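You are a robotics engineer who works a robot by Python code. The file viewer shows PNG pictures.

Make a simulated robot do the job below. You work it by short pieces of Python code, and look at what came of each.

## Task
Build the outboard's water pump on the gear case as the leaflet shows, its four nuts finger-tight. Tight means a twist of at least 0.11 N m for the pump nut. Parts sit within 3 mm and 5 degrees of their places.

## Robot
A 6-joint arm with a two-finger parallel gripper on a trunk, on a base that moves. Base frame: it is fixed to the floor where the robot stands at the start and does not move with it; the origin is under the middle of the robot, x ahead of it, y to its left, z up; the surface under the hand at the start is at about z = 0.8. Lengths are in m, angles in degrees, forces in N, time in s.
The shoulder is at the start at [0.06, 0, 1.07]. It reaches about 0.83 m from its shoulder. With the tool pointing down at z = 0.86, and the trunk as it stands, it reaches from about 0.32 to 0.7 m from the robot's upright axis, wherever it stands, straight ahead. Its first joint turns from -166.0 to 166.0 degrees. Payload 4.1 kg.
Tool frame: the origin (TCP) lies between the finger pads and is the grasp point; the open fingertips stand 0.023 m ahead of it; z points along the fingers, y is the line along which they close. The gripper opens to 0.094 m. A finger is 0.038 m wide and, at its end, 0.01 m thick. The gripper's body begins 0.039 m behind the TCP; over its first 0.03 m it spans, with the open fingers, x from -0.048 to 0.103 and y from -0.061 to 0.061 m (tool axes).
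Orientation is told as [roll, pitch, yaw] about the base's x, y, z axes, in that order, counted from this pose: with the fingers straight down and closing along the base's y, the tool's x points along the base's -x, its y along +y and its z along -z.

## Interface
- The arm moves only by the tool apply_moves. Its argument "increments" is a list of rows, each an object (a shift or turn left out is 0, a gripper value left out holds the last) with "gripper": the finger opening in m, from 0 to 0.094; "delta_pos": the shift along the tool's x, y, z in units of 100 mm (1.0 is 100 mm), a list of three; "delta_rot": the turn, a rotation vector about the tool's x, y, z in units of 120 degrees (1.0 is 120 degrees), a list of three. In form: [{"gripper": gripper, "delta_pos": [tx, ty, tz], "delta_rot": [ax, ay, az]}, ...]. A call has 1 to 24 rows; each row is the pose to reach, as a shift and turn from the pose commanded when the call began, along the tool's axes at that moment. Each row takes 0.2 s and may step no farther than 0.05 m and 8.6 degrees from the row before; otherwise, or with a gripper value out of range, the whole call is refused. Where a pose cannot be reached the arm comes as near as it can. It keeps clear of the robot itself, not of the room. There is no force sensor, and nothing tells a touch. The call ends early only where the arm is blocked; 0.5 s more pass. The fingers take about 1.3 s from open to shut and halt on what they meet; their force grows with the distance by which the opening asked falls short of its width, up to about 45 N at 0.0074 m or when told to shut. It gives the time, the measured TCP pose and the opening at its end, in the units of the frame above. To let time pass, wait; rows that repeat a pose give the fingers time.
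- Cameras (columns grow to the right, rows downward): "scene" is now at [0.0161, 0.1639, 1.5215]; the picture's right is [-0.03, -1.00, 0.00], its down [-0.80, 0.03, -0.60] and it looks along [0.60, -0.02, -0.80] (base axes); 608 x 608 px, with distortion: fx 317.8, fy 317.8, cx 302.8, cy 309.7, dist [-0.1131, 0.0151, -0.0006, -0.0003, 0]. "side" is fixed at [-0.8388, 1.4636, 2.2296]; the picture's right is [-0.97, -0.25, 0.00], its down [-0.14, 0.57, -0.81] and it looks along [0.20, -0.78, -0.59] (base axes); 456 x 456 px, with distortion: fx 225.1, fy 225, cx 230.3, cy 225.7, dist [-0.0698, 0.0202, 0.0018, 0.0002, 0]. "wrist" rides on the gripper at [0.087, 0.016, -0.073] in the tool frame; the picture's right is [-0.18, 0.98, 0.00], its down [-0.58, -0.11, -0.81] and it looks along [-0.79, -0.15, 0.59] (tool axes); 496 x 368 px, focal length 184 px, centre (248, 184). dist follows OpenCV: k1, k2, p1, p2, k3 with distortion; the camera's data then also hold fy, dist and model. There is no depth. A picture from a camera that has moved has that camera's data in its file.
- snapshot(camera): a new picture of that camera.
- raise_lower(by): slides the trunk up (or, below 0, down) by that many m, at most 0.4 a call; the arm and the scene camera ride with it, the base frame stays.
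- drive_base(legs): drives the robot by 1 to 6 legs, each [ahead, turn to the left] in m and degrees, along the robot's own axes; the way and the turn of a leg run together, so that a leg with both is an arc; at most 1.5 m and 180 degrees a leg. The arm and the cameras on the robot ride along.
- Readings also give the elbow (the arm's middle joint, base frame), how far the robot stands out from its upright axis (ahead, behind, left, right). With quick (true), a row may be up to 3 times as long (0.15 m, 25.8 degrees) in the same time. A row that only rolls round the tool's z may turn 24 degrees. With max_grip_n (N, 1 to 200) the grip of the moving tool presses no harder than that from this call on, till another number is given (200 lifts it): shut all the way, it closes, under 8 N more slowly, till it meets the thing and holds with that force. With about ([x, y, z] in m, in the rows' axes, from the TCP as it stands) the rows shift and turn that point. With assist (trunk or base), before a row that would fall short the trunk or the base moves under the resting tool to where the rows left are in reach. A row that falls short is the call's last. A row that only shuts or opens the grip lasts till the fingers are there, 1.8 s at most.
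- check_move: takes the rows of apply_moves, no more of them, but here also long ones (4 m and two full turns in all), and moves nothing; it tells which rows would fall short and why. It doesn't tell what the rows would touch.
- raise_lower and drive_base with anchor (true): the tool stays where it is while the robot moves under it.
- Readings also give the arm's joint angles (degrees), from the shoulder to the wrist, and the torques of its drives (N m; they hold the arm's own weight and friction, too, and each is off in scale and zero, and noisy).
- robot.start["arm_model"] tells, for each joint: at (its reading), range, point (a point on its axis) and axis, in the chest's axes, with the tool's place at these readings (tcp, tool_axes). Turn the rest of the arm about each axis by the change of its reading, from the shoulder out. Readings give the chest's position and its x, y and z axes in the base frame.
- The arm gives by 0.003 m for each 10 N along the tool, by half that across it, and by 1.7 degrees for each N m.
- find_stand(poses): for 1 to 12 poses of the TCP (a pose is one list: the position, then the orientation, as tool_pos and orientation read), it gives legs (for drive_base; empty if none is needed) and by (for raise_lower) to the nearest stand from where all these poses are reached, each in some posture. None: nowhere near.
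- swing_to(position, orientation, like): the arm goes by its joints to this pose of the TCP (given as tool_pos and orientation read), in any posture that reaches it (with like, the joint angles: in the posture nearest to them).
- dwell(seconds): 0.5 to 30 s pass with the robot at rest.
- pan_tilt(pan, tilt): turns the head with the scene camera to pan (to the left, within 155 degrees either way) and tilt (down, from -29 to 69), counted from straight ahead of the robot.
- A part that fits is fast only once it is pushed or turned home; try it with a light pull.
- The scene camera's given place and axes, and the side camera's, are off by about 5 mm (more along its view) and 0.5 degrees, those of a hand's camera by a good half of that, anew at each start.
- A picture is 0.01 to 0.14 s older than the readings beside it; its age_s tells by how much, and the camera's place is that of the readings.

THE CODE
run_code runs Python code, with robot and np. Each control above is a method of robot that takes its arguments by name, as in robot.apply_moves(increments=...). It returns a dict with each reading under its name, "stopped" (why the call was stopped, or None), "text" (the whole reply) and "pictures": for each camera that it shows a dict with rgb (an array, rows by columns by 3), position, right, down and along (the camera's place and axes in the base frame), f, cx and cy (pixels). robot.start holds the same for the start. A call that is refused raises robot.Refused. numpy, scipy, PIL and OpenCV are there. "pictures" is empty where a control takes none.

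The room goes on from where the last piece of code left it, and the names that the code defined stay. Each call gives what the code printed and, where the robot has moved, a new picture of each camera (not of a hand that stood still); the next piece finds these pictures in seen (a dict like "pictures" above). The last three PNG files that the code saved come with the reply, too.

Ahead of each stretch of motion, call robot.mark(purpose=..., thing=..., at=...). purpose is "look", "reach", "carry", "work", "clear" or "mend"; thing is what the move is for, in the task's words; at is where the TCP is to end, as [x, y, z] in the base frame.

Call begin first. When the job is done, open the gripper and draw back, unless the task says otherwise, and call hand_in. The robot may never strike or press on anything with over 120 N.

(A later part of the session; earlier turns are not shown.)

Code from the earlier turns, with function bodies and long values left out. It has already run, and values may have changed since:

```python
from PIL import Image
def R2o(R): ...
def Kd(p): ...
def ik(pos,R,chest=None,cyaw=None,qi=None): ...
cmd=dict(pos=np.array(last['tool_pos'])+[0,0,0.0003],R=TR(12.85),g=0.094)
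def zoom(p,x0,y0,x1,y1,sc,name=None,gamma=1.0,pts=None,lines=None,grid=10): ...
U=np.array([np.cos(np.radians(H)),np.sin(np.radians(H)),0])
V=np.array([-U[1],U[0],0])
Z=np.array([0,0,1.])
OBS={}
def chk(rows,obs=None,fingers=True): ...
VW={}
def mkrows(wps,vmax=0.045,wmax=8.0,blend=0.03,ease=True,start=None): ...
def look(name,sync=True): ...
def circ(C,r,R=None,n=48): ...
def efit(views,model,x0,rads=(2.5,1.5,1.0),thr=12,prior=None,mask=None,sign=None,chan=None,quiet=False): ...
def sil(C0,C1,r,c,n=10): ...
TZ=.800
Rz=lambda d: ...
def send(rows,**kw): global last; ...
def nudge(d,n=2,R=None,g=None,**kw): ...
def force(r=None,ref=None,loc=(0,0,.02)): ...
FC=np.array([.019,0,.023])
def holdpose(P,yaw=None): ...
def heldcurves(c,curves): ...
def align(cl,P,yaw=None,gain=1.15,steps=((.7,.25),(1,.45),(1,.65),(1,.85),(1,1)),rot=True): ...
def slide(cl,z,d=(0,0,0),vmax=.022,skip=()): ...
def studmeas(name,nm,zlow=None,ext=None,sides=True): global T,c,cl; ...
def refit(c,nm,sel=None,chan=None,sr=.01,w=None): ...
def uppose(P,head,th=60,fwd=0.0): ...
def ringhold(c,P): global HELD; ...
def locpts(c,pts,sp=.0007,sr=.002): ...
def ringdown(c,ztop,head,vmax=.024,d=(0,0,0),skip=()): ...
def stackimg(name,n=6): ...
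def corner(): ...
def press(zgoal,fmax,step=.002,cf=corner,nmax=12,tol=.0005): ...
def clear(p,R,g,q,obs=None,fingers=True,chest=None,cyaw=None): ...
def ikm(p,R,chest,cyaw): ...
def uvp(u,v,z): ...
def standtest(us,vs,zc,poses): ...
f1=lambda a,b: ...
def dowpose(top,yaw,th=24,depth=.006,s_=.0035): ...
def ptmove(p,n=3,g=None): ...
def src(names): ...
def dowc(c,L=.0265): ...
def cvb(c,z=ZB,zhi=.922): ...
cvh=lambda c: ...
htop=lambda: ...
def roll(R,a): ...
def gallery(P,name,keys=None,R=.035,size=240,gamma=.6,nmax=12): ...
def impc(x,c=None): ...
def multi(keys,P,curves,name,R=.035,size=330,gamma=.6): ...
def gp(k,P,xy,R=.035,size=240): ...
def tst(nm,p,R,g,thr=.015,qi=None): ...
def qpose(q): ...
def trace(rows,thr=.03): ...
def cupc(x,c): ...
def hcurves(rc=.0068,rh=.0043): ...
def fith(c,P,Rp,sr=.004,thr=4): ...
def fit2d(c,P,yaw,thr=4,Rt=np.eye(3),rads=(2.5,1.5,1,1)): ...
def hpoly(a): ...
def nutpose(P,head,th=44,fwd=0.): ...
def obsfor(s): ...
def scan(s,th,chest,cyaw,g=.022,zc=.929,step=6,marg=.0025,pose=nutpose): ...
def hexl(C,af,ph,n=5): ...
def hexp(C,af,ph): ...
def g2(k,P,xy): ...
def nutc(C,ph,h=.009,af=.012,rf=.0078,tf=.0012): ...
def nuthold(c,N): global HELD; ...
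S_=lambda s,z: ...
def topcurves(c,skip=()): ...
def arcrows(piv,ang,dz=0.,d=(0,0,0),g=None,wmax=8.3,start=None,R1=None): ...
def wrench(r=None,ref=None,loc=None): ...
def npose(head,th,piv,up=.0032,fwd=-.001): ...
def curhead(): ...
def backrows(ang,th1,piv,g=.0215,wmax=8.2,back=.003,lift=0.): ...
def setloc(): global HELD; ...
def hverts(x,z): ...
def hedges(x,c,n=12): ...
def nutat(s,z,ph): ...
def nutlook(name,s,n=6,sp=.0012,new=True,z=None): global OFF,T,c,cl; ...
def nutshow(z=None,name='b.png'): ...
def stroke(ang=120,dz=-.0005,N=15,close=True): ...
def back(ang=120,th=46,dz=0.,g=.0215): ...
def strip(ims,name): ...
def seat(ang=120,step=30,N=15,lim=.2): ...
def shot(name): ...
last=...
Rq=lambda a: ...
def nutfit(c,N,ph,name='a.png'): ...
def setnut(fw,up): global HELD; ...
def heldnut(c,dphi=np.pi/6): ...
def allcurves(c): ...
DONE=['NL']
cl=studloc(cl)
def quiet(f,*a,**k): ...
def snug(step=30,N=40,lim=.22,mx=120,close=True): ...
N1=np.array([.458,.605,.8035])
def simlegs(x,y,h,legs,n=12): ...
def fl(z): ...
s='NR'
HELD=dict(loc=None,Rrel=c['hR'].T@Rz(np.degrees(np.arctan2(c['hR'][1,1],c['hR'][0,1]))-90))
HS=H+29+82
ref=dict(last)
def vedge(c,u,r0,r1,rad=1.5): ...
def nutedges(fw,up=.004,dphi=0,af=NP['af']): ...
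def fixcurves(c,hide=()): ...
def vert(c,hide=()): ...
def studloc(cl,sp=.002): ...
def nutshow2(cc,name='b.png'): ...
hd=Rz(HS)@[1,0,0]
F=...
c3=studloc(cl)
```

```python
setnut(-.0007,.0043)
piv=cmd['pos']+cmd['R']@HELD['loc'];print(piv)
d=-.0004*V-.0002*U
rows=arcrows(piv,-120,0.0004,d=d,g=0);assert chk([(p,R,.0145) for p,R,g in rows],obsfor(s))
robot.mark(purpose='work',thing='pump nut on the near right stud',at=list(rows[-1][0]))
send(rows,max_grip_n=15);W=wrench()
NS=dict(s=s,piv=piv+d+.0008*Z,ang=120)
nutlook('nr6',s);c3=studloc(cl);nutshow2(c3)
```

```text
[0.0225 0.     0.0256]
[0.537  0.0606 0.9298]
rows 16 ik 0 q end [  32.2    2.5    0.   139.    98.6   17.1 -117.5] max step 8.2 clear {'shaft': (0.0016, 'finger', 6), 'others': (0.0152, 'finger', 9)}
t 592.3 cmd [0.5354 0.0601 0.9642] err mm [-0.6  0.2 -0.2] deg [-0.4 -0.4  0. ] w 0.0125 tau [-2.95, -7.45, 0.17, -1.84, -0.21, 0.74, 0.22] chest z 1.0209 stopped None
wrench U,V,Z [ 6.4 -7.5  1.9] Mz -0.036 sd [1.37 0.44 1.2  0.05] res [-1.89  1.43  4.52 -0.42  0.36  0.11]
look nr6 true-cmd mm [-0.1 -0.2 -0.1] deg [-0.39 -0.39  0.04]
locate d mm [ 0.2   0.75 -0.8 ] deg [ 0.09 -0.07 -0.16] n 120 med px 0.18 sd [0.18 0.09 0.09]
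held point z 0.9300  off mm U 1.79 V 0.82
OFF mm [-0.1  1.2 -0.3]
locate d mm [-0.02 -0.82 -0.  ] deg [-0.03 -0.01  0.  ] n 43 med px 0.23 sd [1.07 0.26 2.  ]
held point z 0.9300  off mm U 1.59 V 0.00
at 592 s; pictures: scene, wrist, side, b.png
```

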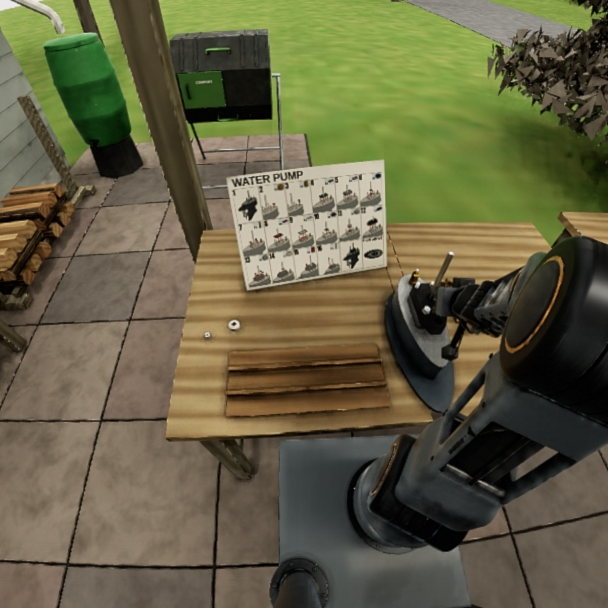

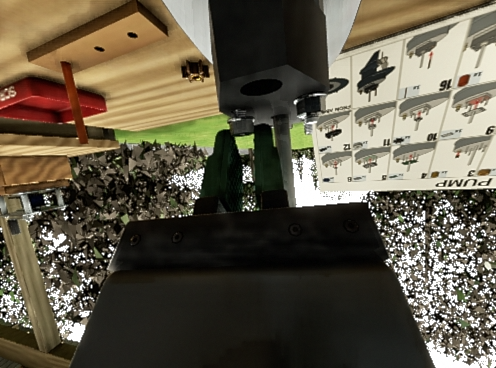

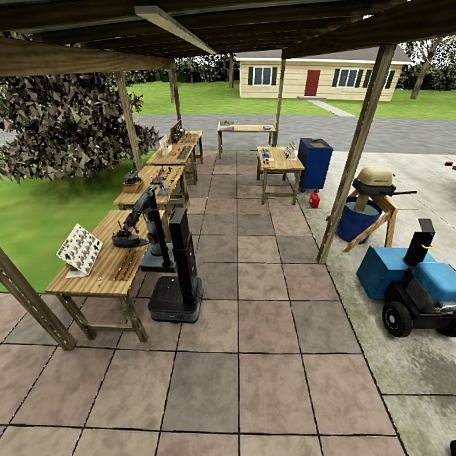

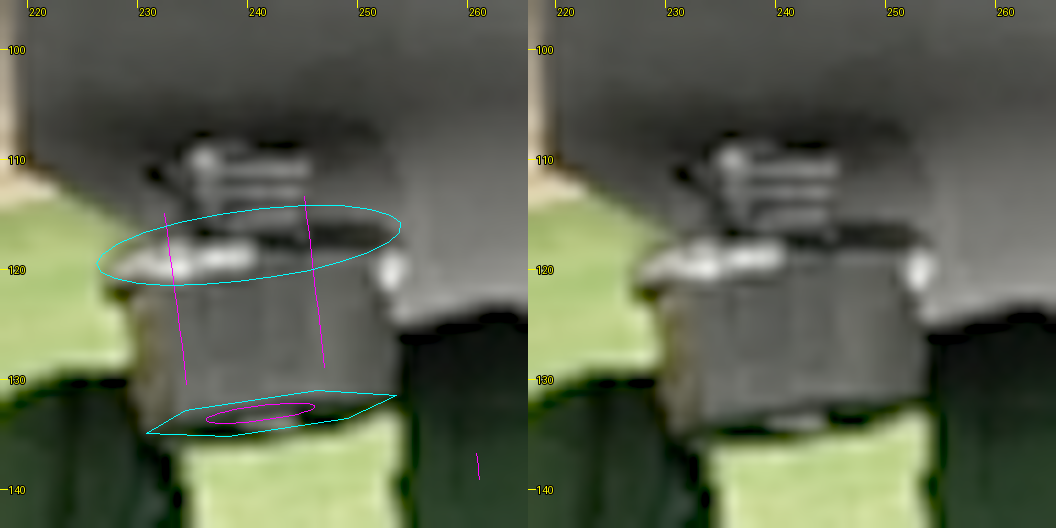

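```python
NS['piv']=NS['piv']+.0003*U-.0016*V
h=curhead();r0=(cmd['pos']+.0006*U-.0018*V,cmd['R'].copy(),.0175);r1=npose(h,45,NS['piv'],fwd=-.002)+(.0215,)
sv=dict(cmd);cmd.update(pos=r1[0],R=r1[1]);rb=backrows(120,46,NS['piv']);cmd.update(sv)
rows=[r0,r0,r1]+rb;chk(rows,obsfor(s))
send(rows);setloc()
nutlook('nr7',s);c3=studloc(cl);nutshow2(c3)
```

```text
rows 19 ik 0 q end [  35.2   36.     0.    89.4   22.7   95.3 -154.1] max step 8.7 clear {'shaft': (0.0028, 'finger', 2), 'others': (0.0133, 'finger', 2)}
t 596.5 cmd [0.54   0.055  0.9634] err mm [-1.5  2.6 -1. ] deg [0.1 0.2 0. ] w 0.0216 tau [-1.25, -17.89, 0.03, -5.92, 0.44, 0.68, 0.15] chest z 1.0221 stopped None
look nr7 true-cmd mm [-1.3  1.4 -0.8] deg [0.17 0.09 0.04]
locate d mm [ 0.93 -0.19 -1.1 ] deg [0.02 0.02 0.24] n 107 med px 0.15 sd [0.11 0.14 0.06]
held point z 0.9290  off mm U 2.09 V -0.60
OFF mm [ 0.2  1.1 -1.6]
locate d mm [-1.04 -1.48  0.  ] deg [-0.01 -0.03 -0.13] n 45 med px 0.2 sd [0.14 0.35 2.  ]
held point z 0.9290  off mm U 0.77 V -1.82
at 596 s; pictures: scene, wrist, side, b.png
```

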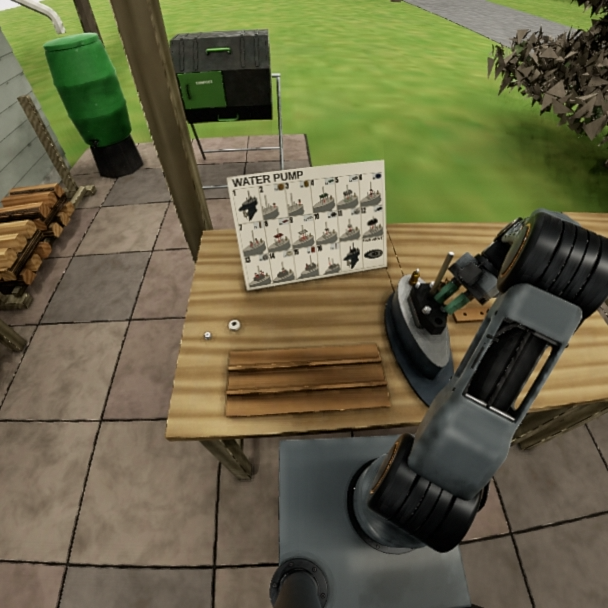

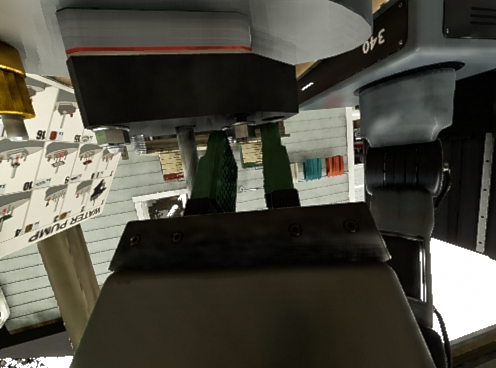

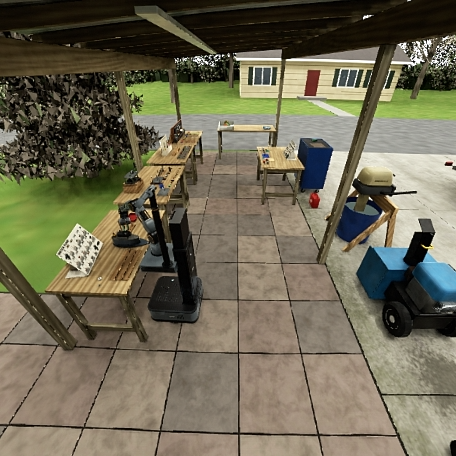

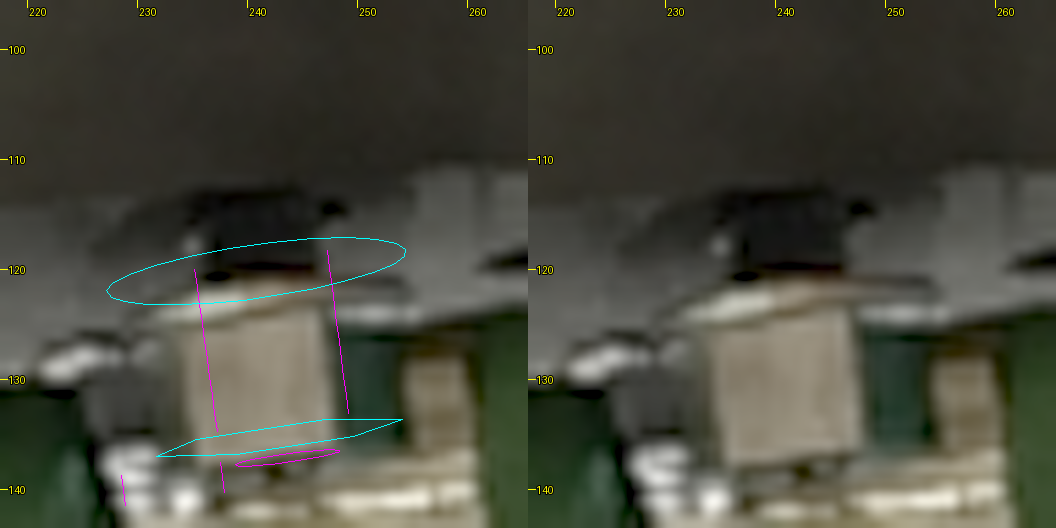

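```python
first=True
for k in range(3):
    W=stroke(120,dz=-.00044);NS['ang']+=120
    if last['gripper_width']>.0131 or W[3]>.16 or np.hypot(*W[:2])>10: print('resistance');break
    back(dz=.001 if first else 0);first=False
print(NS)
nutlook('nr8',s);c3=studloc(cl);nutshow(.9308-.00043*(NS['ang']/120-1))
```

```text
rows 16 ik 0 q end [  33.4    2.4    0.   140.4  107.    19.2 -126.6] max step 9.8 clear {'shaft': (0.0044, 'finger', 5), 'others': (0.0167, 'finger', 15)}
t 601.1 cmd [0.5332 0.0584 0.963 ] err mm [-2.4  1.6 -1.2] deg [ 0.3 -0.3 -0.5] w 0.0124 tau [-1.04, -9.86, -0.08, -5.29, 0.14, 0.6, 0.13] chest z 1.0224 stopped None
wrench U,V,Z [ 5.3 -2.7 -4.2] Mz -0.007 sd [1.37 0.47 1.2  0.05] res [ 0.02 -1.12  0.96 -0.08  0.11  0.02]
rows 16 ik 0 q end [  35.2   36.     0.    89.6   22.7   95.2 -154.2] max step 10.7 clear {'shaft': (0.0033, 'finger', 0), 'others': (0.0135, 'finger', 0)}
t 605.3 cmd [0.54  0.055 0.964] err mm [-3.1  3.1 -1. ] deg [-0.  -0.3  0.2] w 0.0214 tau [-0.99, -17.07, -0.12, -6.37, 0.3, 0.82, 0.08] chest z 1.0224 stopped None
rows 16 ik 0 q end [  33.3    2.2    0.   140.6  107.    19.2 -126.6] max step 9.8 clear {'shaft': (0.0045, 'finger', 5), 'others': (0.0168, 'finger', 15)}
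t 609.9 cmd [0.5332 0.0584 0.9636] err mm [-1.   1.1 -0.9] deg [ 0.  -0.2 -0.4] w 0.0124 tau [-0.98, -10.19, -0.11, -5.79, 0.1, 0.5, 0.19] chest z 1.0224 stopped None
wrench U,V,Z [ 5.3 -2.3 -4.8] Mz 0.060 sd [1.37 0.47 1.2  0.05] res [ 0.08 -1.43  0.47 -0.12  0.02  0.08]
rows 16 ik 0 q end [  35.2   36.     0.    89.6   22.7   95.1 -154.2] max step 10.1 clear {'shaft': (0.0033, 'finger', 0), 'others': (0.0135, 'finger', 0)}
t 614.1 cmd [0.54   0.055  0.9636] err mm [-3.3  1.6 -0.6] deg [ 0.1 -0.3 -0.2] w 0.0216 tau [-1.38, -17.25, -0.05, -6.22, 0.32, 0.87, 0.06] chest z 1.0224 stopped None
rows 16 ik 0 q end [  33.3    2.3    0.   140.7  107.3   19.2 -126.9] max step 9.9 clear {'shaft': (0.0044, 'finger', 5), 'others': (0.0168, 'finger', 15)}
t 618.8 cmd [0.5332 0.0584 0.9631] err mm [-1.7  0.7 -1.6] deg [-0.1 -0.2  0. ] w 0.0124 tau [-1.37, -8.37, 0.05, -6.11, 0.03, 0.9, 0.17] chest z 1.0225 stopped None
wrench U,V,Z [-0.4 -1.7 -0. ] Mz -0.004 sd [1.37 0.47 1.2  0.05] res [-0.31  0.41  0.14 -0.19  0.42  0.06]
rows 16 ik 0 q end [  35.1   36.1    0.    89.6   22.7   95.1 -154.2] max step 10.1 clear {'shaft': (0.0033, 'finger', 0), 'others': (0.0135, 'finger', 0)}
t 623.1 cmd [0.54   0.055  0.9631] err mm [-2.1  1.8 -1.3] deg [ 0.2 -0.2  0.2] w 0.0215 tau [-1.22, -17.76, -0.24, -6.07, 0.47, 0.73, 0.12] chest z 1.0224 stopped None
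{'s': 'NR', 'piv': array([0.5376, 0.0586, 0.9303]), 'ang': 480}
look nr8 true-cmd mm [-2.3  1.  -1.2] deg [ 0.3  -0.21  0.13]
locate d mm [ 0.37  0.52 -0.47] deg [ 0.02 -0.22  0.23] n 104 med px 0.19 sd [0.12 0.15 0.07]
held point z 0.9284  off mm U 1.60 V 0.05
OFF mm [-0.7  1.6 -1.9]
locate d mm [-0.99 -1.61  0.  ] deg [-0.01 -0.01 -0.15] n 46 med px 0.24 sd [0.12 0.35 2.  ]
held point z 0.9284  off mm U 0.30 V -1.31
at 623 s; pictures: scene, wrist, side, b.png
```

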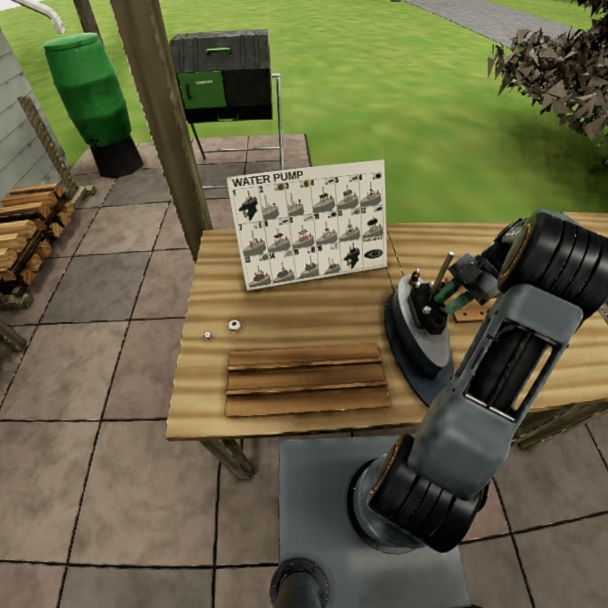

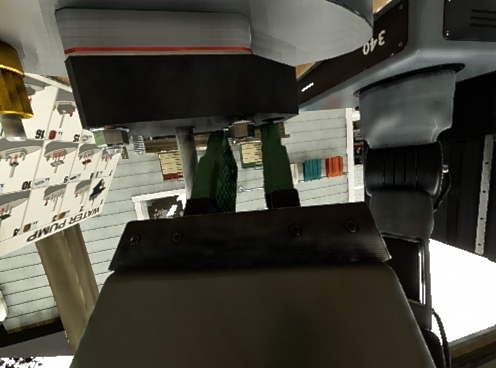

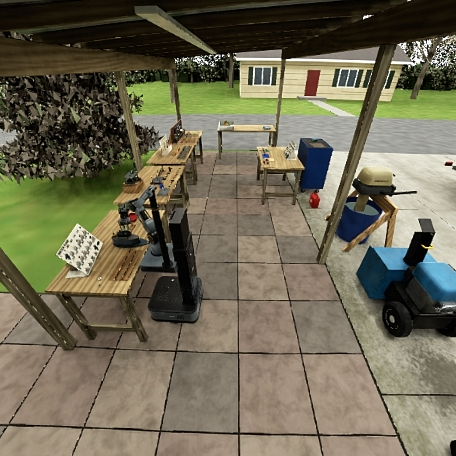

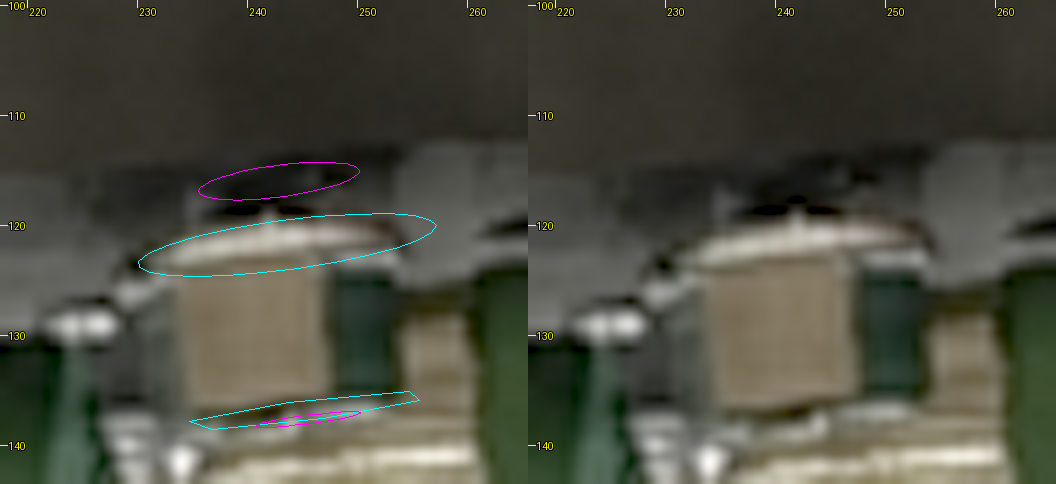

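```python
first=True
for k in range(6):
    W=stroke(120,dz=-.00044);NS['ang']+=120
    if last['gripper_width']>.0130 or W[3]>.15 or np.hypot(*W[:2])>10: print('resistance');break
    quiet(back,dz=.0005 if first else 0);first=False
print(NS)
nutlook('nr9',s);c3=studloc(cl);nutshow(.9308-.00043*(NS['ang']/120-1))
```

```text
rows 16 ik 0 q end [  33.3    2.3    0.   140.7  107.6   19.2 -127.2] max step 10.0 clear {'shaft': (0.0044, 'finger', 5), 'others': (0.0167, 'finger', 15)}
t 628.0 cmd [0.5332 0.0584 0.9627] err mm [-1.8  0.9 -1.8] deg [ 0.3 -0.4  0.1] w 0.0125 tau [-0.37, -8.28, -0.1, -5.05, -0.02, 0.3, 0.22] chest z 1.0224 stopped None
wrench U,V,Z [ 3.5 -1.1 -0.2] Mz 0.102 sd [1.36 0.46 1.19 0.05] res [ 0.69  0.57  1.19 -0.24 -0.19  0.11]
rows 16 ik 0 q end [  33.4    2.3    0.   140.2  106.1   19.2 -125.7] max step 9.7 clear {'shaft': (0.0044, 'finger', 5), 'others': (0.0167, 'finger', 15)}
t 637.7 cmd [0.5332 0.0584 0.9627] err mm [-1.8  1.1 -1.3] deg [0.3 0.3 0.1] w 0.0124 tau [-2.34, -12.09, 0.02, -8.73, 0.49, 1.53, 0.14] chest z 1.0204 stopped None
wrench U,V,Z [-0.9 -2.6 -8. ] Mz -0.021 sd [1.36 0.46 1.2  0.05] res [-1.28 -3.25 -2.47  0.27  1.07  0.03]
rows 16 ik 0 q end [  33.4    2.3    0.   140.3  106.3   19.2 -126. ] max step 9.7 clear {'shaft': (0.0045, 'finger', 5), 'others': (0.0166, 'finger', 15)}
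t 647.1 cmd [0.5332 0.0584 0.9623] err mm [-1.2  1.  -0.3] deg [-0.1 -0.3 -0.3] w 0.0122 tau [-1.05, -10.01, 0.16, -5.02, 0.07, 0.55, 0.2] chest z 1.021 stopped None
wrench U,V,Z [ 6.5 -3.4 -4.8] Mz 0.059 sd [1.37 0.47 1.2  0.05] res [ 0.01 -1.21  1.23 -0.14  0.06  0.09]
rows 16 ik 0 q end [  33.3    2.3    0.   140.5  107.1   19.2 -126.7] max step 9.9 clear {'shaft': (0.0045, 'finger', 5), 'others': (0.0166, 'finger', 15)}
t 656.0 cmd [0.5332 0.0584 0.9619] err mm [-2.3  2.3 -0.4] deg [ 0.2 -0.4 -0.2] w 0.0124 tau [-0.21, -8.59, 0.09, -4.6, 0.02, -0.04, 0.16] chest z 1.021 stopped None
wrench U,V,Z [ 5.4 -0.7 -0.7] Mz 0.068 sd [1.37 0.47 1.2  0.05] res [ 0.85  0.22  1.63 -0.2  -0.53  0.05]
rows 16 ik 0 q end [  33.3    2.7    0.   140.5  108.    19.3 -127.6] max step 10.1 clear {'shaft': (0.0046, 'finger', 5), 'others': (0.0165, 'finger', 15)}
t 665.1 cmd [0.5332 0.0584 0.9614] err mm [-2.   1.1  0.7] deg [ 0.1  0.  -0.1] w 0.0126 tau [-1.84, -9.51, -0.06, -6.05, 0.14, 0.85, 0.21] chest z 1.0222 stopped None
wrench U,V,Z [ 1.4 -2.8 -2.3] Mz 0.054 sd [1.37 0.46 1.2  0.05] res [-0.78 -0.69  0.19 -0.08  0.38  0.1 ]
rows 16 ik 0 q end [  33.3    2.8    0.   140.5  108.2   19.3 -127.9] max step 10.1 clear {'shaft': (0.0045, 'finger', 5), 'others': (0.0164, 'finger', 15)}
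t 674.2 cmd [0.5332 0.0584 0.961 ] err mm [-2.2  1.  -2.3] deg [-0.2 -0.2 -0.3] w 0.0122 tau [-1.87, -9.19, 0.11, -5.96, 0.13, 1.08, 0.17] chest z 1.0222 stopped None
wrench U,V,Z [ 0.4 -3.  -1.8] Mz -0.005 sd [1.37 0.48 1.21 0.05] res [-0.81 -0.35  0.24 -0.08  0.58  0.06]
{'s': 'NR', 'piv': array([0.5376, 0.0586, 0.9281]), 'ang': 1200}
look nr9 true-cmd mm [-2.3  1.4 -0.6] deg [ 0.1  -0.06  0.04]
locate d mm [0.94 0.67 0.25] deg [ 0.06 -0.02  0.23] n 105 med px 0.21 sd [0.11 0.15 0.06]
held point z 0.9272  off mm U 1.68 V 0.51
OFF mm [-0.5  2.2 -1. ]
locate d mm [-1.01 -1.71 -0.  ] deg [ 0.    0.   -0.08] n 51 med px 0.24 sd [0.14 0.27 2.  ]
held point z 0.9272  off mm U 0.32 V -0.93
at 678 s; pictures: scene, wrist, side, b.png
```

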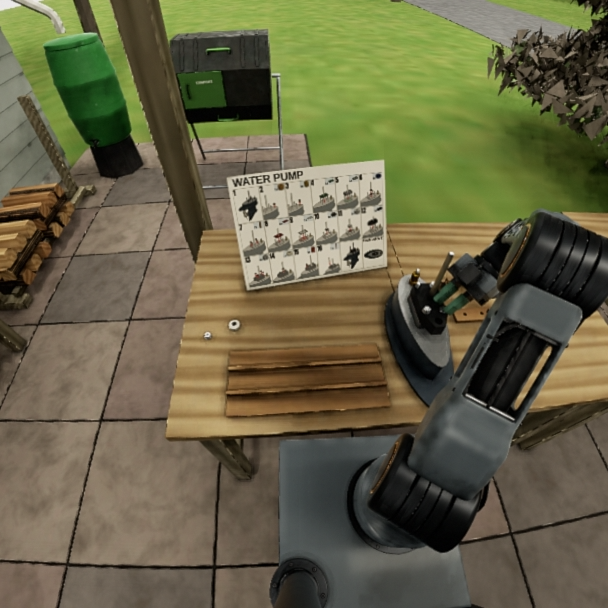

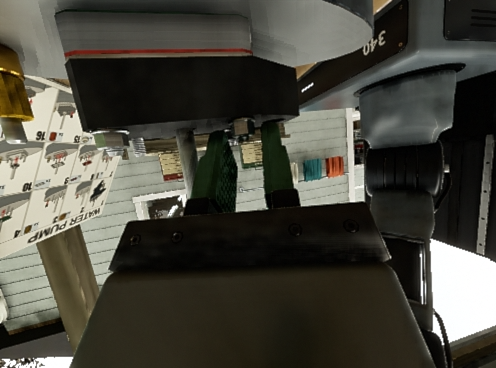

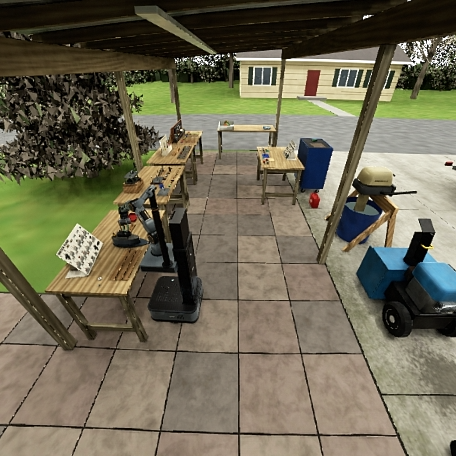

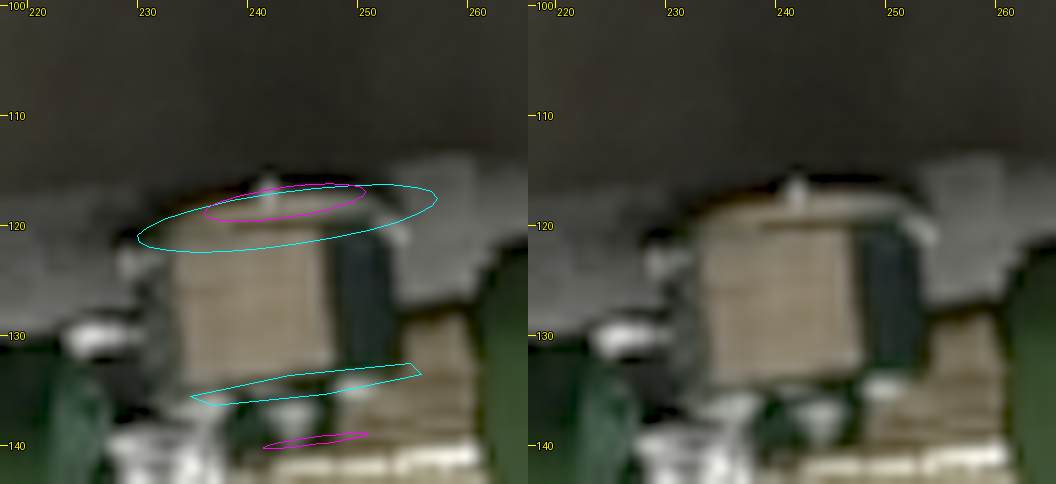

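```python
for k in range(3):
    W=stroke(120,dz=-.00040);NS['ang']+=120
    if last['gripper_width']>.0128 or W[3]>.12 or np.hypot(*W[:2])>10 or k==2: print('stop');break
    quiet(back)
print(NS)
shot('nr10').save('b.png')
```

```text
rows 16 ik 0 q end [  33.4    2.8    0.   140.6  108.4   19.4 -128.1] max step 10.1 clear {'shaft': (0.0045, 'finger', 5), 'others': (0.0163, 'finger', 9)}
t 683.0 cmd [0.5332 0.0584 0.9606] err mm [-1.3  2.4 -1.4] deg [-0.1 -0.2 -0.4] w 0.0124 tau [0.25, -8.82, 0.0, -4.5, 0.01, -0.08, 0.16] chest z 1.0215 stopped None
wrench U,V,Z [ 6.6 -0.5 -1.6] Mz 0.074 sd [1.36 0.47 1.21 0.05] res [ 1.31  0.08  1.7  -0.2  -0.58  0.05]
rows 16 ik 0 q end [  33.5    2.9    0.   140.4  108.    19.4 -127.8] max step 10.1 clear {'shaft': (0.0045, 'finger', 5), 'others': (0.0162, 'finger', 9)}
t 692.1 cmd [0.5332 0.0584 0.9602] err mm [-0.4  1.5 -1.2] deg [ 0.  -0.2 -0.1] w 0.0125 tau [-1.54, -10.76, -0.07, -6.73, 0.2, 1.22, 0.19] chest z 1.0215 stopped None
wrench U,V,Z [ 2.3 -3.2 -5.9] Mz 0.022 sd [1.36 0.47 1.21 0.05] res [-0.48 -1.81 -0.54 -0.01  0.71  0.08]
rows 16 ik 0 q end [  33.5    3.     0.   140.4  108.3   19.4 -128.1] max step 10.2 clear {'shaft': (0.0044, 'finger', 5), 'others': (0.016, 'finger', 9)}
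t 701.2 cmd [0.5332 0.0584 0.9598] err mm [-2.7  0.8 -1.5] deg [ 0.  -0.1 -0.3] w 0.0143 tau [-1.95, -9.72, -0.13, -6.45, 0.14, 1.09, 0.21] chest z 1.0215 stopped None
wrench U,V,Z [ 0.4 -3.  -2.8] Mz 0.039 sd [1.36 0.47 1.21 0.05] res [-0.89 -0.82 -0.25 -0.07  0.59  0.1 ]
stop
{'s': 'NR', 'piv': array([0.5376, 0.0586, 0.9269]), 'ang': 1560}
look nr10 true-cmd mm [-2.5  0.9 -0.8] deg [ 0.   -0.1  -0.29]
at 701 s; pictures: scene, wrist, side, b.png
```

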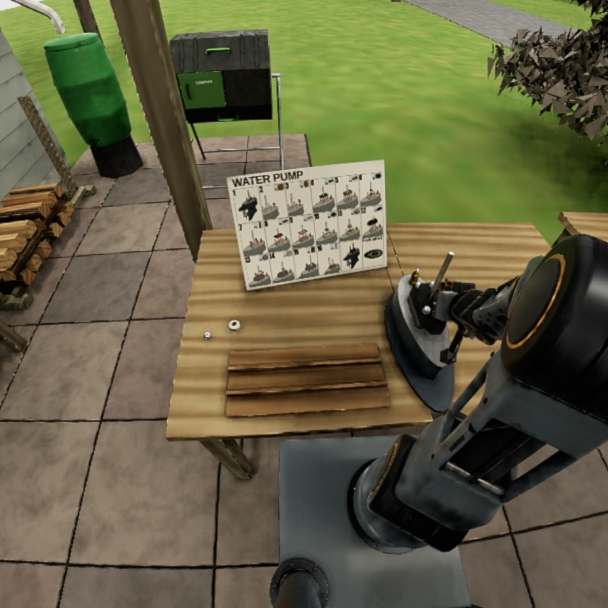

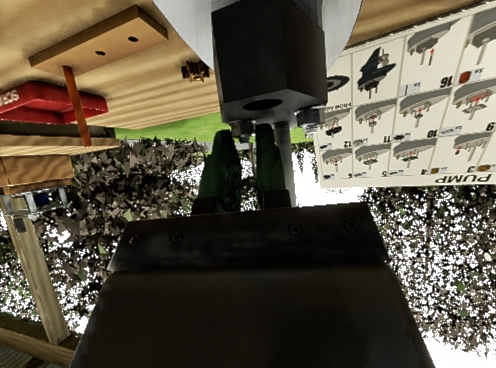

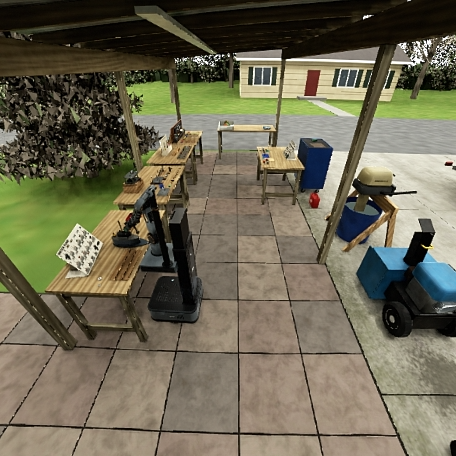

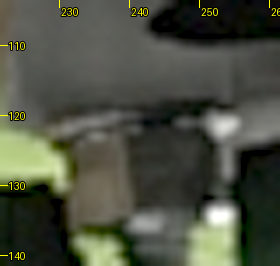

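```python
back(ang=92)
I1=shot('nr11')
snug(mx=60,lim=.3)
I2=shot('nr12');I=Image.new('RGB',(560,266));I.paste(I1,(0,0));I.paste(I2,(280,0));I.save('b.png')
```

```text
rows 12 ik 0 q end [  40.7   29.8    0.   100.8   36.4   82.1 -141.3] max step 11.3 clear {'shaft': (0.0035, 'finger', 0), 'others': (0.0135, 'finger', 0)}
t 704.7 cmd [0.538  0.0543 0.9598] err mm [-2.   1.7 -0.4] deg [-0.1 -0.   0.4] w 0.0211 tau [-0.94, -15.71, -0.13, -6.05, 0.6, 0.66, 0.06] chest z 1.0215 stopped None
look nr11 true-cmd mm [-2.   0.7  0. ] deg [-0.11  0.01  0.34]
rows 5 ik 0 q end [  44.    20.6    0.   115.6   51.9   64.7 -130.9] max step 4.1 clear {'shaft': (0.0045, 'finger', 2), 'others': (0.0166, 'finger', 4)}
t 707.1 cmd [0.5358 0.0547 0.9597] err mm [-1.6  2.2 -0.8] deg [ 0.2 -0.3  0.3] w 0.0124 tau [-0.55, -13.57, -0.04, -5.27, 0.68, 0.37, 0.28] chest z 1.0215 stopped None
wrench U,V,Z [ 0.5 -0.1  0.5] Mz 0.268 sd [0.54 0.47 0.67 0.05] res [ 0.51  0.08  0.68  0.16 -0.15  0.17]
rows 5 ik 0 q end [  42.8   10.9    0.   130.    71.4   44.4 -123.8] max step 4.8 clear {'shaft': (0.0082, 'finger', 0), 'others': (0.0159, 'finger', 1)}
t 708.6 cmd [0.534  0.0561 0.9597] err mm [-2.4  1.6 -1.5] deg [ 0.  -0.1  0.2] w 0.0125 tau [-1.77, -10.5, 0.06, -5.22, 0.58, 0.51, 0.25] chest z 1.0215 stopped None
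wrench U,V,Z [-1.4 -1.7  1.9] Mz 0.186 sd [0.85 0.43 0.83 0.05] res [-0.71  0.54  0.79  0.13  0.06  0.14]
snug 60 total 1620
look nr12 true-cmd mm [-2.1  1.3 -1. ] deg [ 0.02 -0.08  0.26]
at 709 s; pictures: scene, wrist, side, b.png
```

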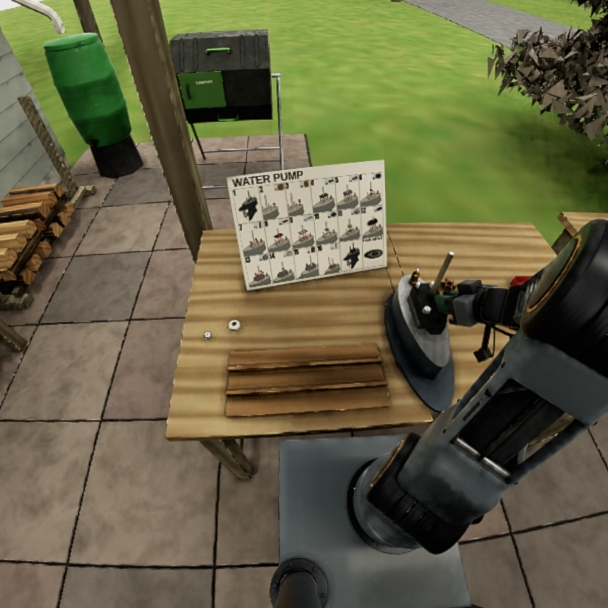

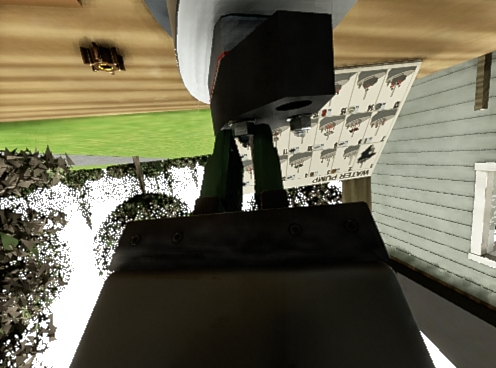

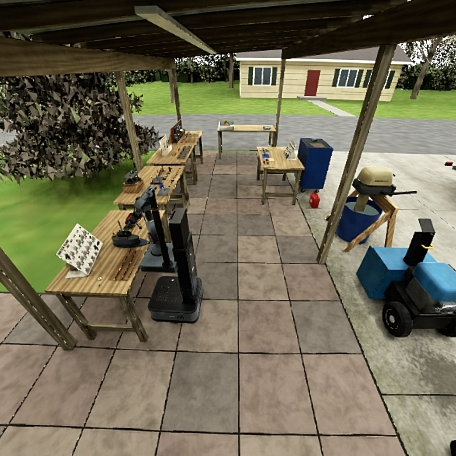

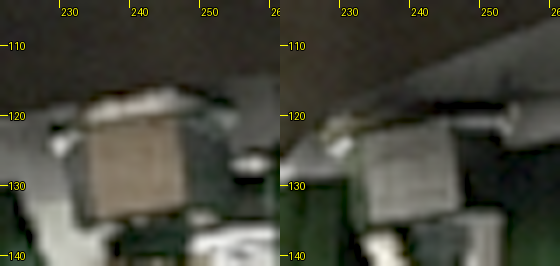

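```python
snug(step=25,mx=25,close=False)
DONE.append('NR');OBS['nuts']=(np.vstack([circ(S_(k,z),.008,n=12) for k in DONE for z in(.927,.935)]),0)
gallery(N1+.002*Z,'a.png',R=.02)
```

```text
rows 4 ik 0 q end [  36.2    4.2    0.   138.9   96.7   25.1 -124. ] max step 7.8 clear {'shaft': (0.0045, 'finger', 3), 'others': (0.0167, 'finger', 0)}
t 709.7 cmd [0.5333 0.0578 0.9596] err mm [-1.1  1.9 -2.2] deg [-0.  -0.1  0.5] w 0.0126 tau [-1.74, -9.12, 0.0, -4.31, 0.27, 0.43, 0.39] chest z 1.0215 stopped None
wrench U,V,Z [ 2.8 -3.3  0.2] Mz 0.316 sd [1.27 0.41 1.11 0.05] res [-0.68  0.14  1.84 -0.01 -0.02  0.28]
snug 25 total 1645
at 710 s; pictures: scene, wrist, side, a.png
```

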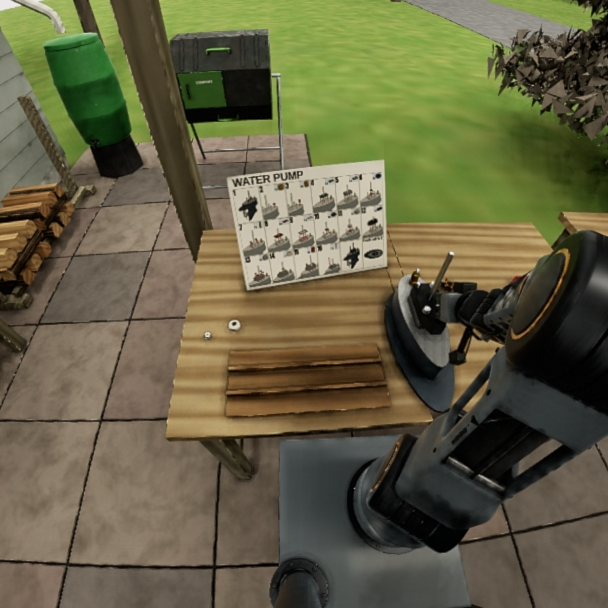

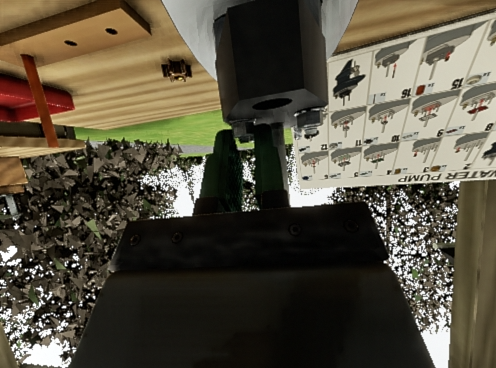

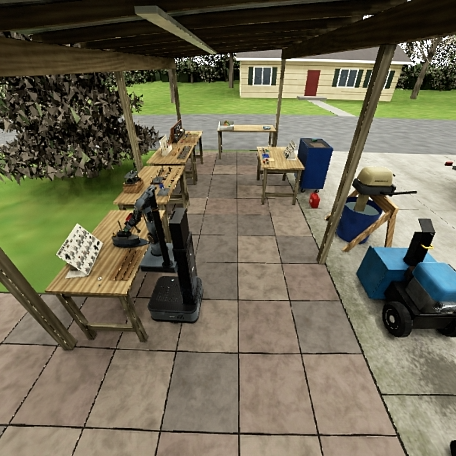

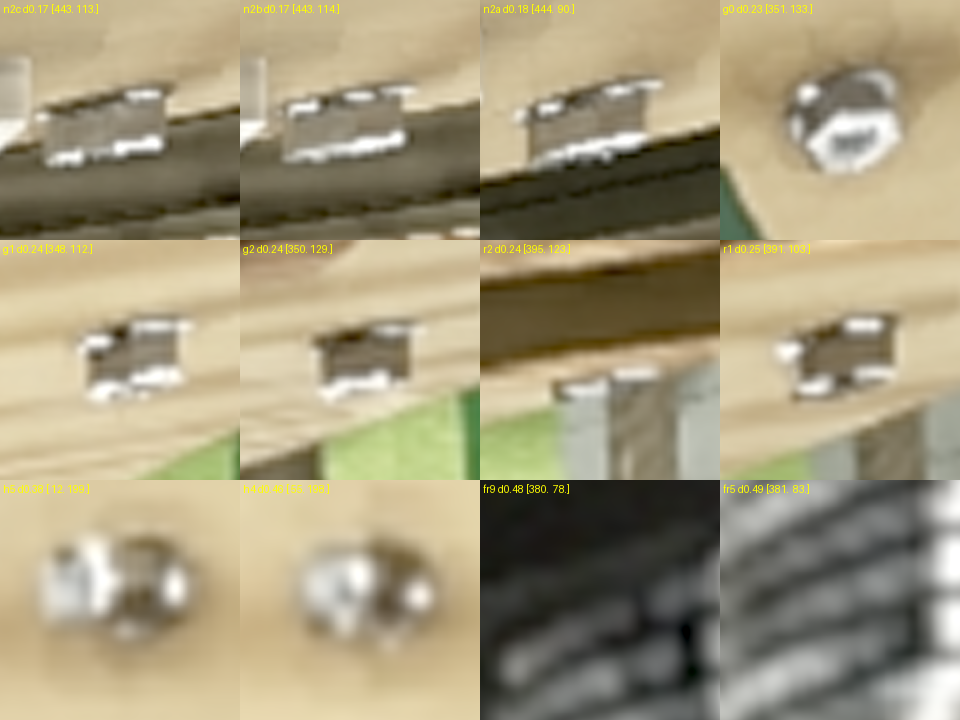

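```python
cg=VW['g0']['cal']
for ph in(10,40):
    x1=nutfit(cg,N1,np.radians(ph),name='a%d.png'%ph)
vs=[VW[k]['cal'] for k in('g0','g1','g2','n2a','n2b','n2c','r1')]
def mN(x,c):
    C=np.array([x[0],x[1],TZ]);return sil(C+.002*Z,C+.008*Z,.0068,c,5)
print(efit(vs,mN,N1[:2],rads=(3,2,1.5),thr=10))
```

```text
fit [0.45953, 0.6072, 0.67167] n 39 med px 0.22 sd mm [ 0.22  0.16 69.43]
show a10.png origin 331 114 sc 14
[0.4595 0.6072] 38.483746377122394
fit [0.45951, 0.60725, 0.70928] n 40 med px 0.22 sd mm [ 0.19  0.16 66.26]
show a40.png origin 331 114 sc 14
[0.4595 0.6072] 40.638939791083274
fit [0.45917, 0.60749] n 67 med px 0.43 sd mm [0.08 0.15]
[0.4592 0.6075]
at 710 s; pictures: a10.png, a40.png
```

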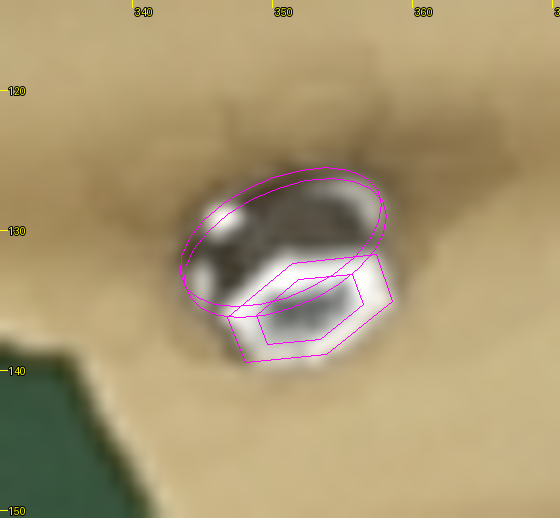

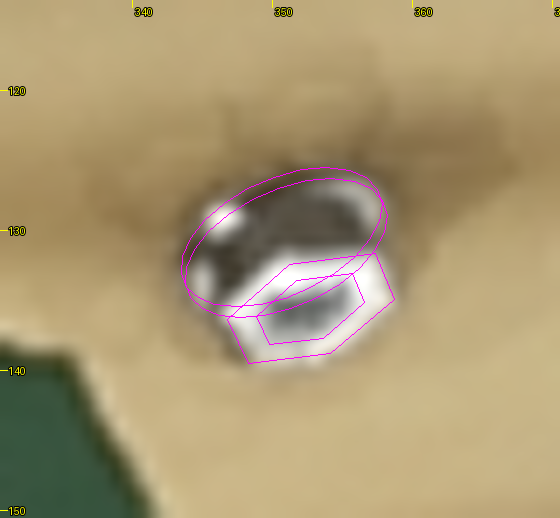

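```python
N1=np.array([.4594,.6073,.8035]);HD=10;h=curhead();print(h)
r0=(cmd['pos'].copy(),cmd['R'].copy(),.0175)
wA=npose(h,44,NS['piv']+.016*Z,fwd=-.014)+(.022,)
pB,RB=nutpose(N1+.022*Z,HD,44,-.015)
qa=ik(wA[0],wA[1],qi=last['joint angles'])[0];qb=ik(pB,RB,qi=[-52,44,0,102,-85,34,127])[0];print(qa,qb)
for a in np.linspace(0,1,9):
    p,R=qpose(qa+(qb-qa)*a);C=p+R@FC;print(round(a,2),np.round([C@U,C@V,C[2]],3),'th',np.degrees(np.arccos(-R[2,2])).round(),R2o(R).round())
```

```text
10.633498562339938
[  37.2   -0.1    0.   139.1   83.    24.8 -110.6] [-56.5  41.    0.  102.9 -78.2  36.8 123.9]
0.0 [ 0.524 -0.06   0.946] th 44.0 [ -0. -44.  11.]
0.12 [0.548 0.014 0.923] th 36.0 [ 11. -34.   9.]
0.25 [0.557 0.079 0.9  ] th 26.0 [ 14. -22.  10.]
0.38 [0.558 0.135 0.878] th 16.0 [ 10. -12.  12.]
0.5 [0.562 0.184 0.86 ] th 8.0 [ 2. -7. 12.]
0.62 [0.571 0.236 0.845] th 12.0 [ -6. -10.  12.]
0.75 [0.582 0.302 0.834] th 22.0 [-12. -19.  12.]
0.88 [0.586 0.387 0.827] th 33.0 [-11. -31.  13.]
1.0 [0.566 0.493 0.825] th 44.0 [  0. -44.  10.]
at 710 s; pictures: none, as the robot has not moved
```

```python
def jo(a,P):
    R=qpose(qa+(qb-qa)*a)[1];return np.array(P)-R@FC,R,.022
wps=[wA,jo(.1,uvp(.505,-.02,.965)),jo(.25,uvp(.50,.05,.965)),jo(.45,uvp(.505,.15,.945)),jo(.65,uvp(.525,.27,.91)),jo(.85,uvp(.545,.40,.87)),jo(1,uvp(.558,.485,.84)),(pB,RB,.022)]
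rows=[r0]+mkrows(wps,vmax=.046,wmax=8.3,blend=.02);print(chk(rows,{k:v for k,v in OBS.items() if k not in('nuts','studs')}));trace(rows)
```

```text
rows 20 ik 0 q end [-56.5  41.    0.  102.9 -78.2  36.8 123.9] max step 19.3 clear {'shaft': (0.0037, 'finger', 0), 'stack': (0.0045, 'finger', 0), 'bench': (0.0255, 'hand', 19)}
True
0 [-0.039 -0.022  0.96 ] [  36.3    4.2    0.   138.9   96.7   25.1 -124.1]  {'shaft': (0.0037, 'finger'), 'studs': (0.0031, 'finger'), 'stack': (0.0045, 'finger'), 'nuts': (-0.0008, 'finger')}
1 [-0.046 -0.021  0.97 ] [  36.8    1.3    0.   139.1   87.8   24.7 -115.3]  {'shaft': (0.0106, 'finger'), 'studs': (0.008, 'finger'), 'stack': (0.0148, 'finger'), 'nuts': (0.0071, 'finger')}
2 [-0.056 -0.009  0.982] [ 36.6  -2.1   0.  138.7  71.   27.1 -97.7]  {'shaft': (0.0206, 'finger'), 'studs': (0.0194, 'finger'), 'stack': (0.026, 'finger'), 'nuts': (0.02, 'finger')}
3 [-0.064  0.017  0.993] [ 34.7  -5.    0.  137.5  54.8  33.7 -79.1]  {'shaft': (0.0288, 'finger')}
4 [-0.064  0.052  0.994] [ 28.1  -6.    0.  136.2  41.3  36.7 -60.6]  {}
5 [-0.062  0.09   0.991] [ 20.5  -5.5   0.  134.6  31.7  39.8 -45.1]  {}
6 [-0.057  0.133  0.982] [  9.6  -4.4   0.  133.7  20.1  38.7 -25.8]  {}
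7 [-0.052  0.176  0.973] [ -0.6  -1.1   0.  131.   10.3  40.6  -8.1]  {}
8 [-0.047  0.218  0.962] [-10.5   2.1   0.  129.4   1.2  39.    8.6]  {}
9 [-0.04  0.26  0.95] [-19.8   6.3   0.  126.7  -8.7  38.5  25.8]  {}
10 [-0.034  0.302  0.938] [-28.   11.9   0.  122.2 -17.2  40.6  40.7]  {}
11 [-0.029  0.345  0.927] [-35.1  16.2   0.  119.5 -25.8  39.3  55.1]  {}
12 [-0.026  0.387  0.915] [-41.7  21.    0.  116.3 -35.7  38.7  70.1]  {}
13 [-0.022  0.43   0.903] [-47.5  26.5   0.  111.7 -44.9  40.4  83.4]  {}
14 [-0.019  0.467  0.89 ] [-51.6  30.8   0.  109.2 -55.3  38.7  97. ]  {}
15 [-0.017  0.501  0.878] [-54.8  34.7   0.  107.5 -68.6  36.8 113. ]  {}
16 [-0.016  0.522  0.87 ] [-56.6  37.6   0.  106.  -77.1  36.9 122.8]  {}
17 [-0.011  0.528  0.861] [-56.6  39.7   0.  104.1 -78.   36.9 123.7]  {}
18 [-0.009  0.531  0.857] [-56.5  40.7   0.  103.2 -78.1  36.8 123.8]  {'bench': (0.0269, 'hand')}
19 [-0.008  0.531  0.855] [-56.5  41.    0.  102.9 -78.2  36.8 123.9]  {'bench': (0.0255, 'hand')}
at 710 s; pictures: none, as the robot has not moved
```

```python
robot.mark(purpose='clear',thing='pump nut on the near right stud',at=list(wA[0]))
send([r0])
robot.mark(purpose='reach',thing='fourth pump nut',at=list(nutpose(N1,HD,44)[0]))
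send(rows[1:])
c=look('n1a');c=stackimg('n1a',4)
x1=nutfit(c,N1,np.radians(40));print((np.r_[x1[:2],0]-N1)@Rz(HD))
```

```text
t 710.4 cmd [0.5333 0.0578 0.9596] err mm [-4.9  2.9 -0.7] deg [ 0.2 -0.2  0.2] w 0.0176 tau [-1.18, -9.14, 0.05, -6.51, 0.22, 0.51, 0.19] chest z 1.0215 stopped None
t 714.6 cmd [0.4424 0.6043 0.8552] err mm [ 0.1  3.8 -0. ] deg [-0.  -0.2 -0.2] w 0.0215 tau [-0.81, -18.23, -0.08, -5.66, -0.52, 0.38, 0.15] chest z 1.0215 stopped None
look n1a true-cmd mm [-0.5  3.5  0.1] deg [-0.06 -0.16 -0.12]
fit [0.4626, 0.60775, 0.55977] n 35 med px 0.18 sd mm [ 0.21  0.14 74.42]
show a.png origin 212 76 sc 14
[0.4626 0.6078] 32.07259247381917
[ 0.0032 -0.0001 -0.8035]
at 715 s; pictures: scene, wrist, side, a.png
```

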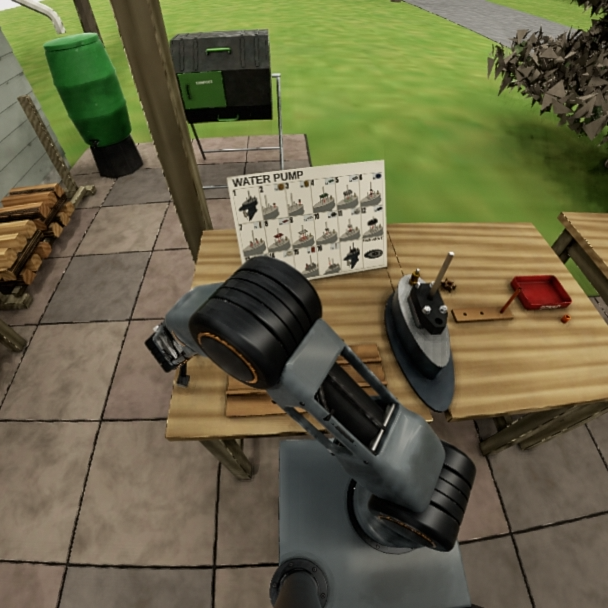

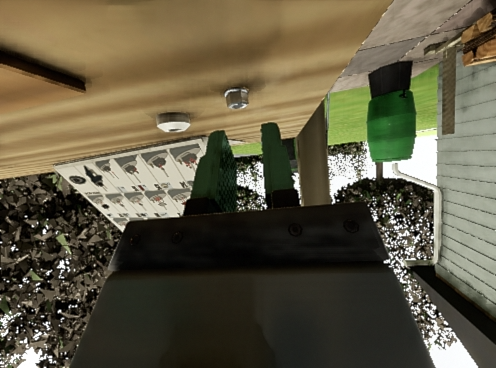

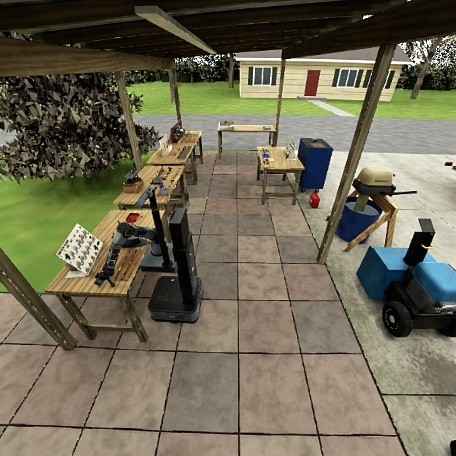

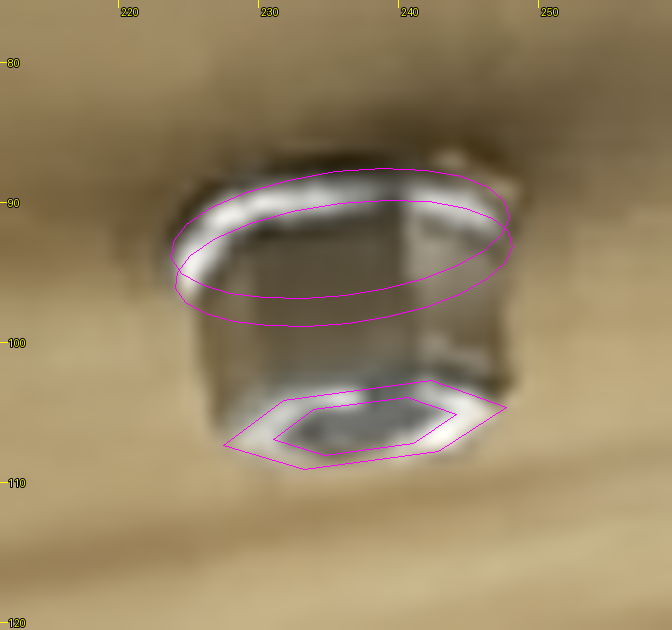

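```python
NN=N1+Rz(HD)@[.001,0,0]
rows=mkrows([nutpose(NN+.008*Z,HD,44,-.004)+(.022,),nutpose(NN,HD,44,-.001)+(.022,)],vmax=.012);assert chk(rows)
send(rows)
c=look('n1b',sync=False);c=stackimg('n1b',4)
print('corner',(NN-(c['hp']+c['hR']@FC))@Rz(HD))
I=Image.new('RGB',(2*480,456))
for i,k in enumerate(['n1b','n2b']): I.paste(zoom(VW[k]['cal'],222,106,262,144,12,None,gamma=.55),(480*i,0))
I.save('a.png')
```

```text
rows 7 ik 0 q end [-54.9  45.    0.  100.3 -81.1  35.6 125.9] max step 1.2 clear {'bench': (0.0035, 'hand', 6)}
t 716.3 cmd [0.4571 0.6069 0.8332] err mm [ 1.9 -1.2 -3.1] deg [ 0.4 -0.2  0.3] w 0.0215 tau [-1.46, -18.58, -0.04, -5.44, -0.46, 0.51, 0.17] chest z 1.0215 stopped None
look n1b true-cmd mm [ 0.9 -1.7 -2.8] deg [ 0.37 -0.16  0.3 ]
corner [0.0003 0.0017 0.0028]
at 716 s; pictures: scene, wrist, side, a.png
```

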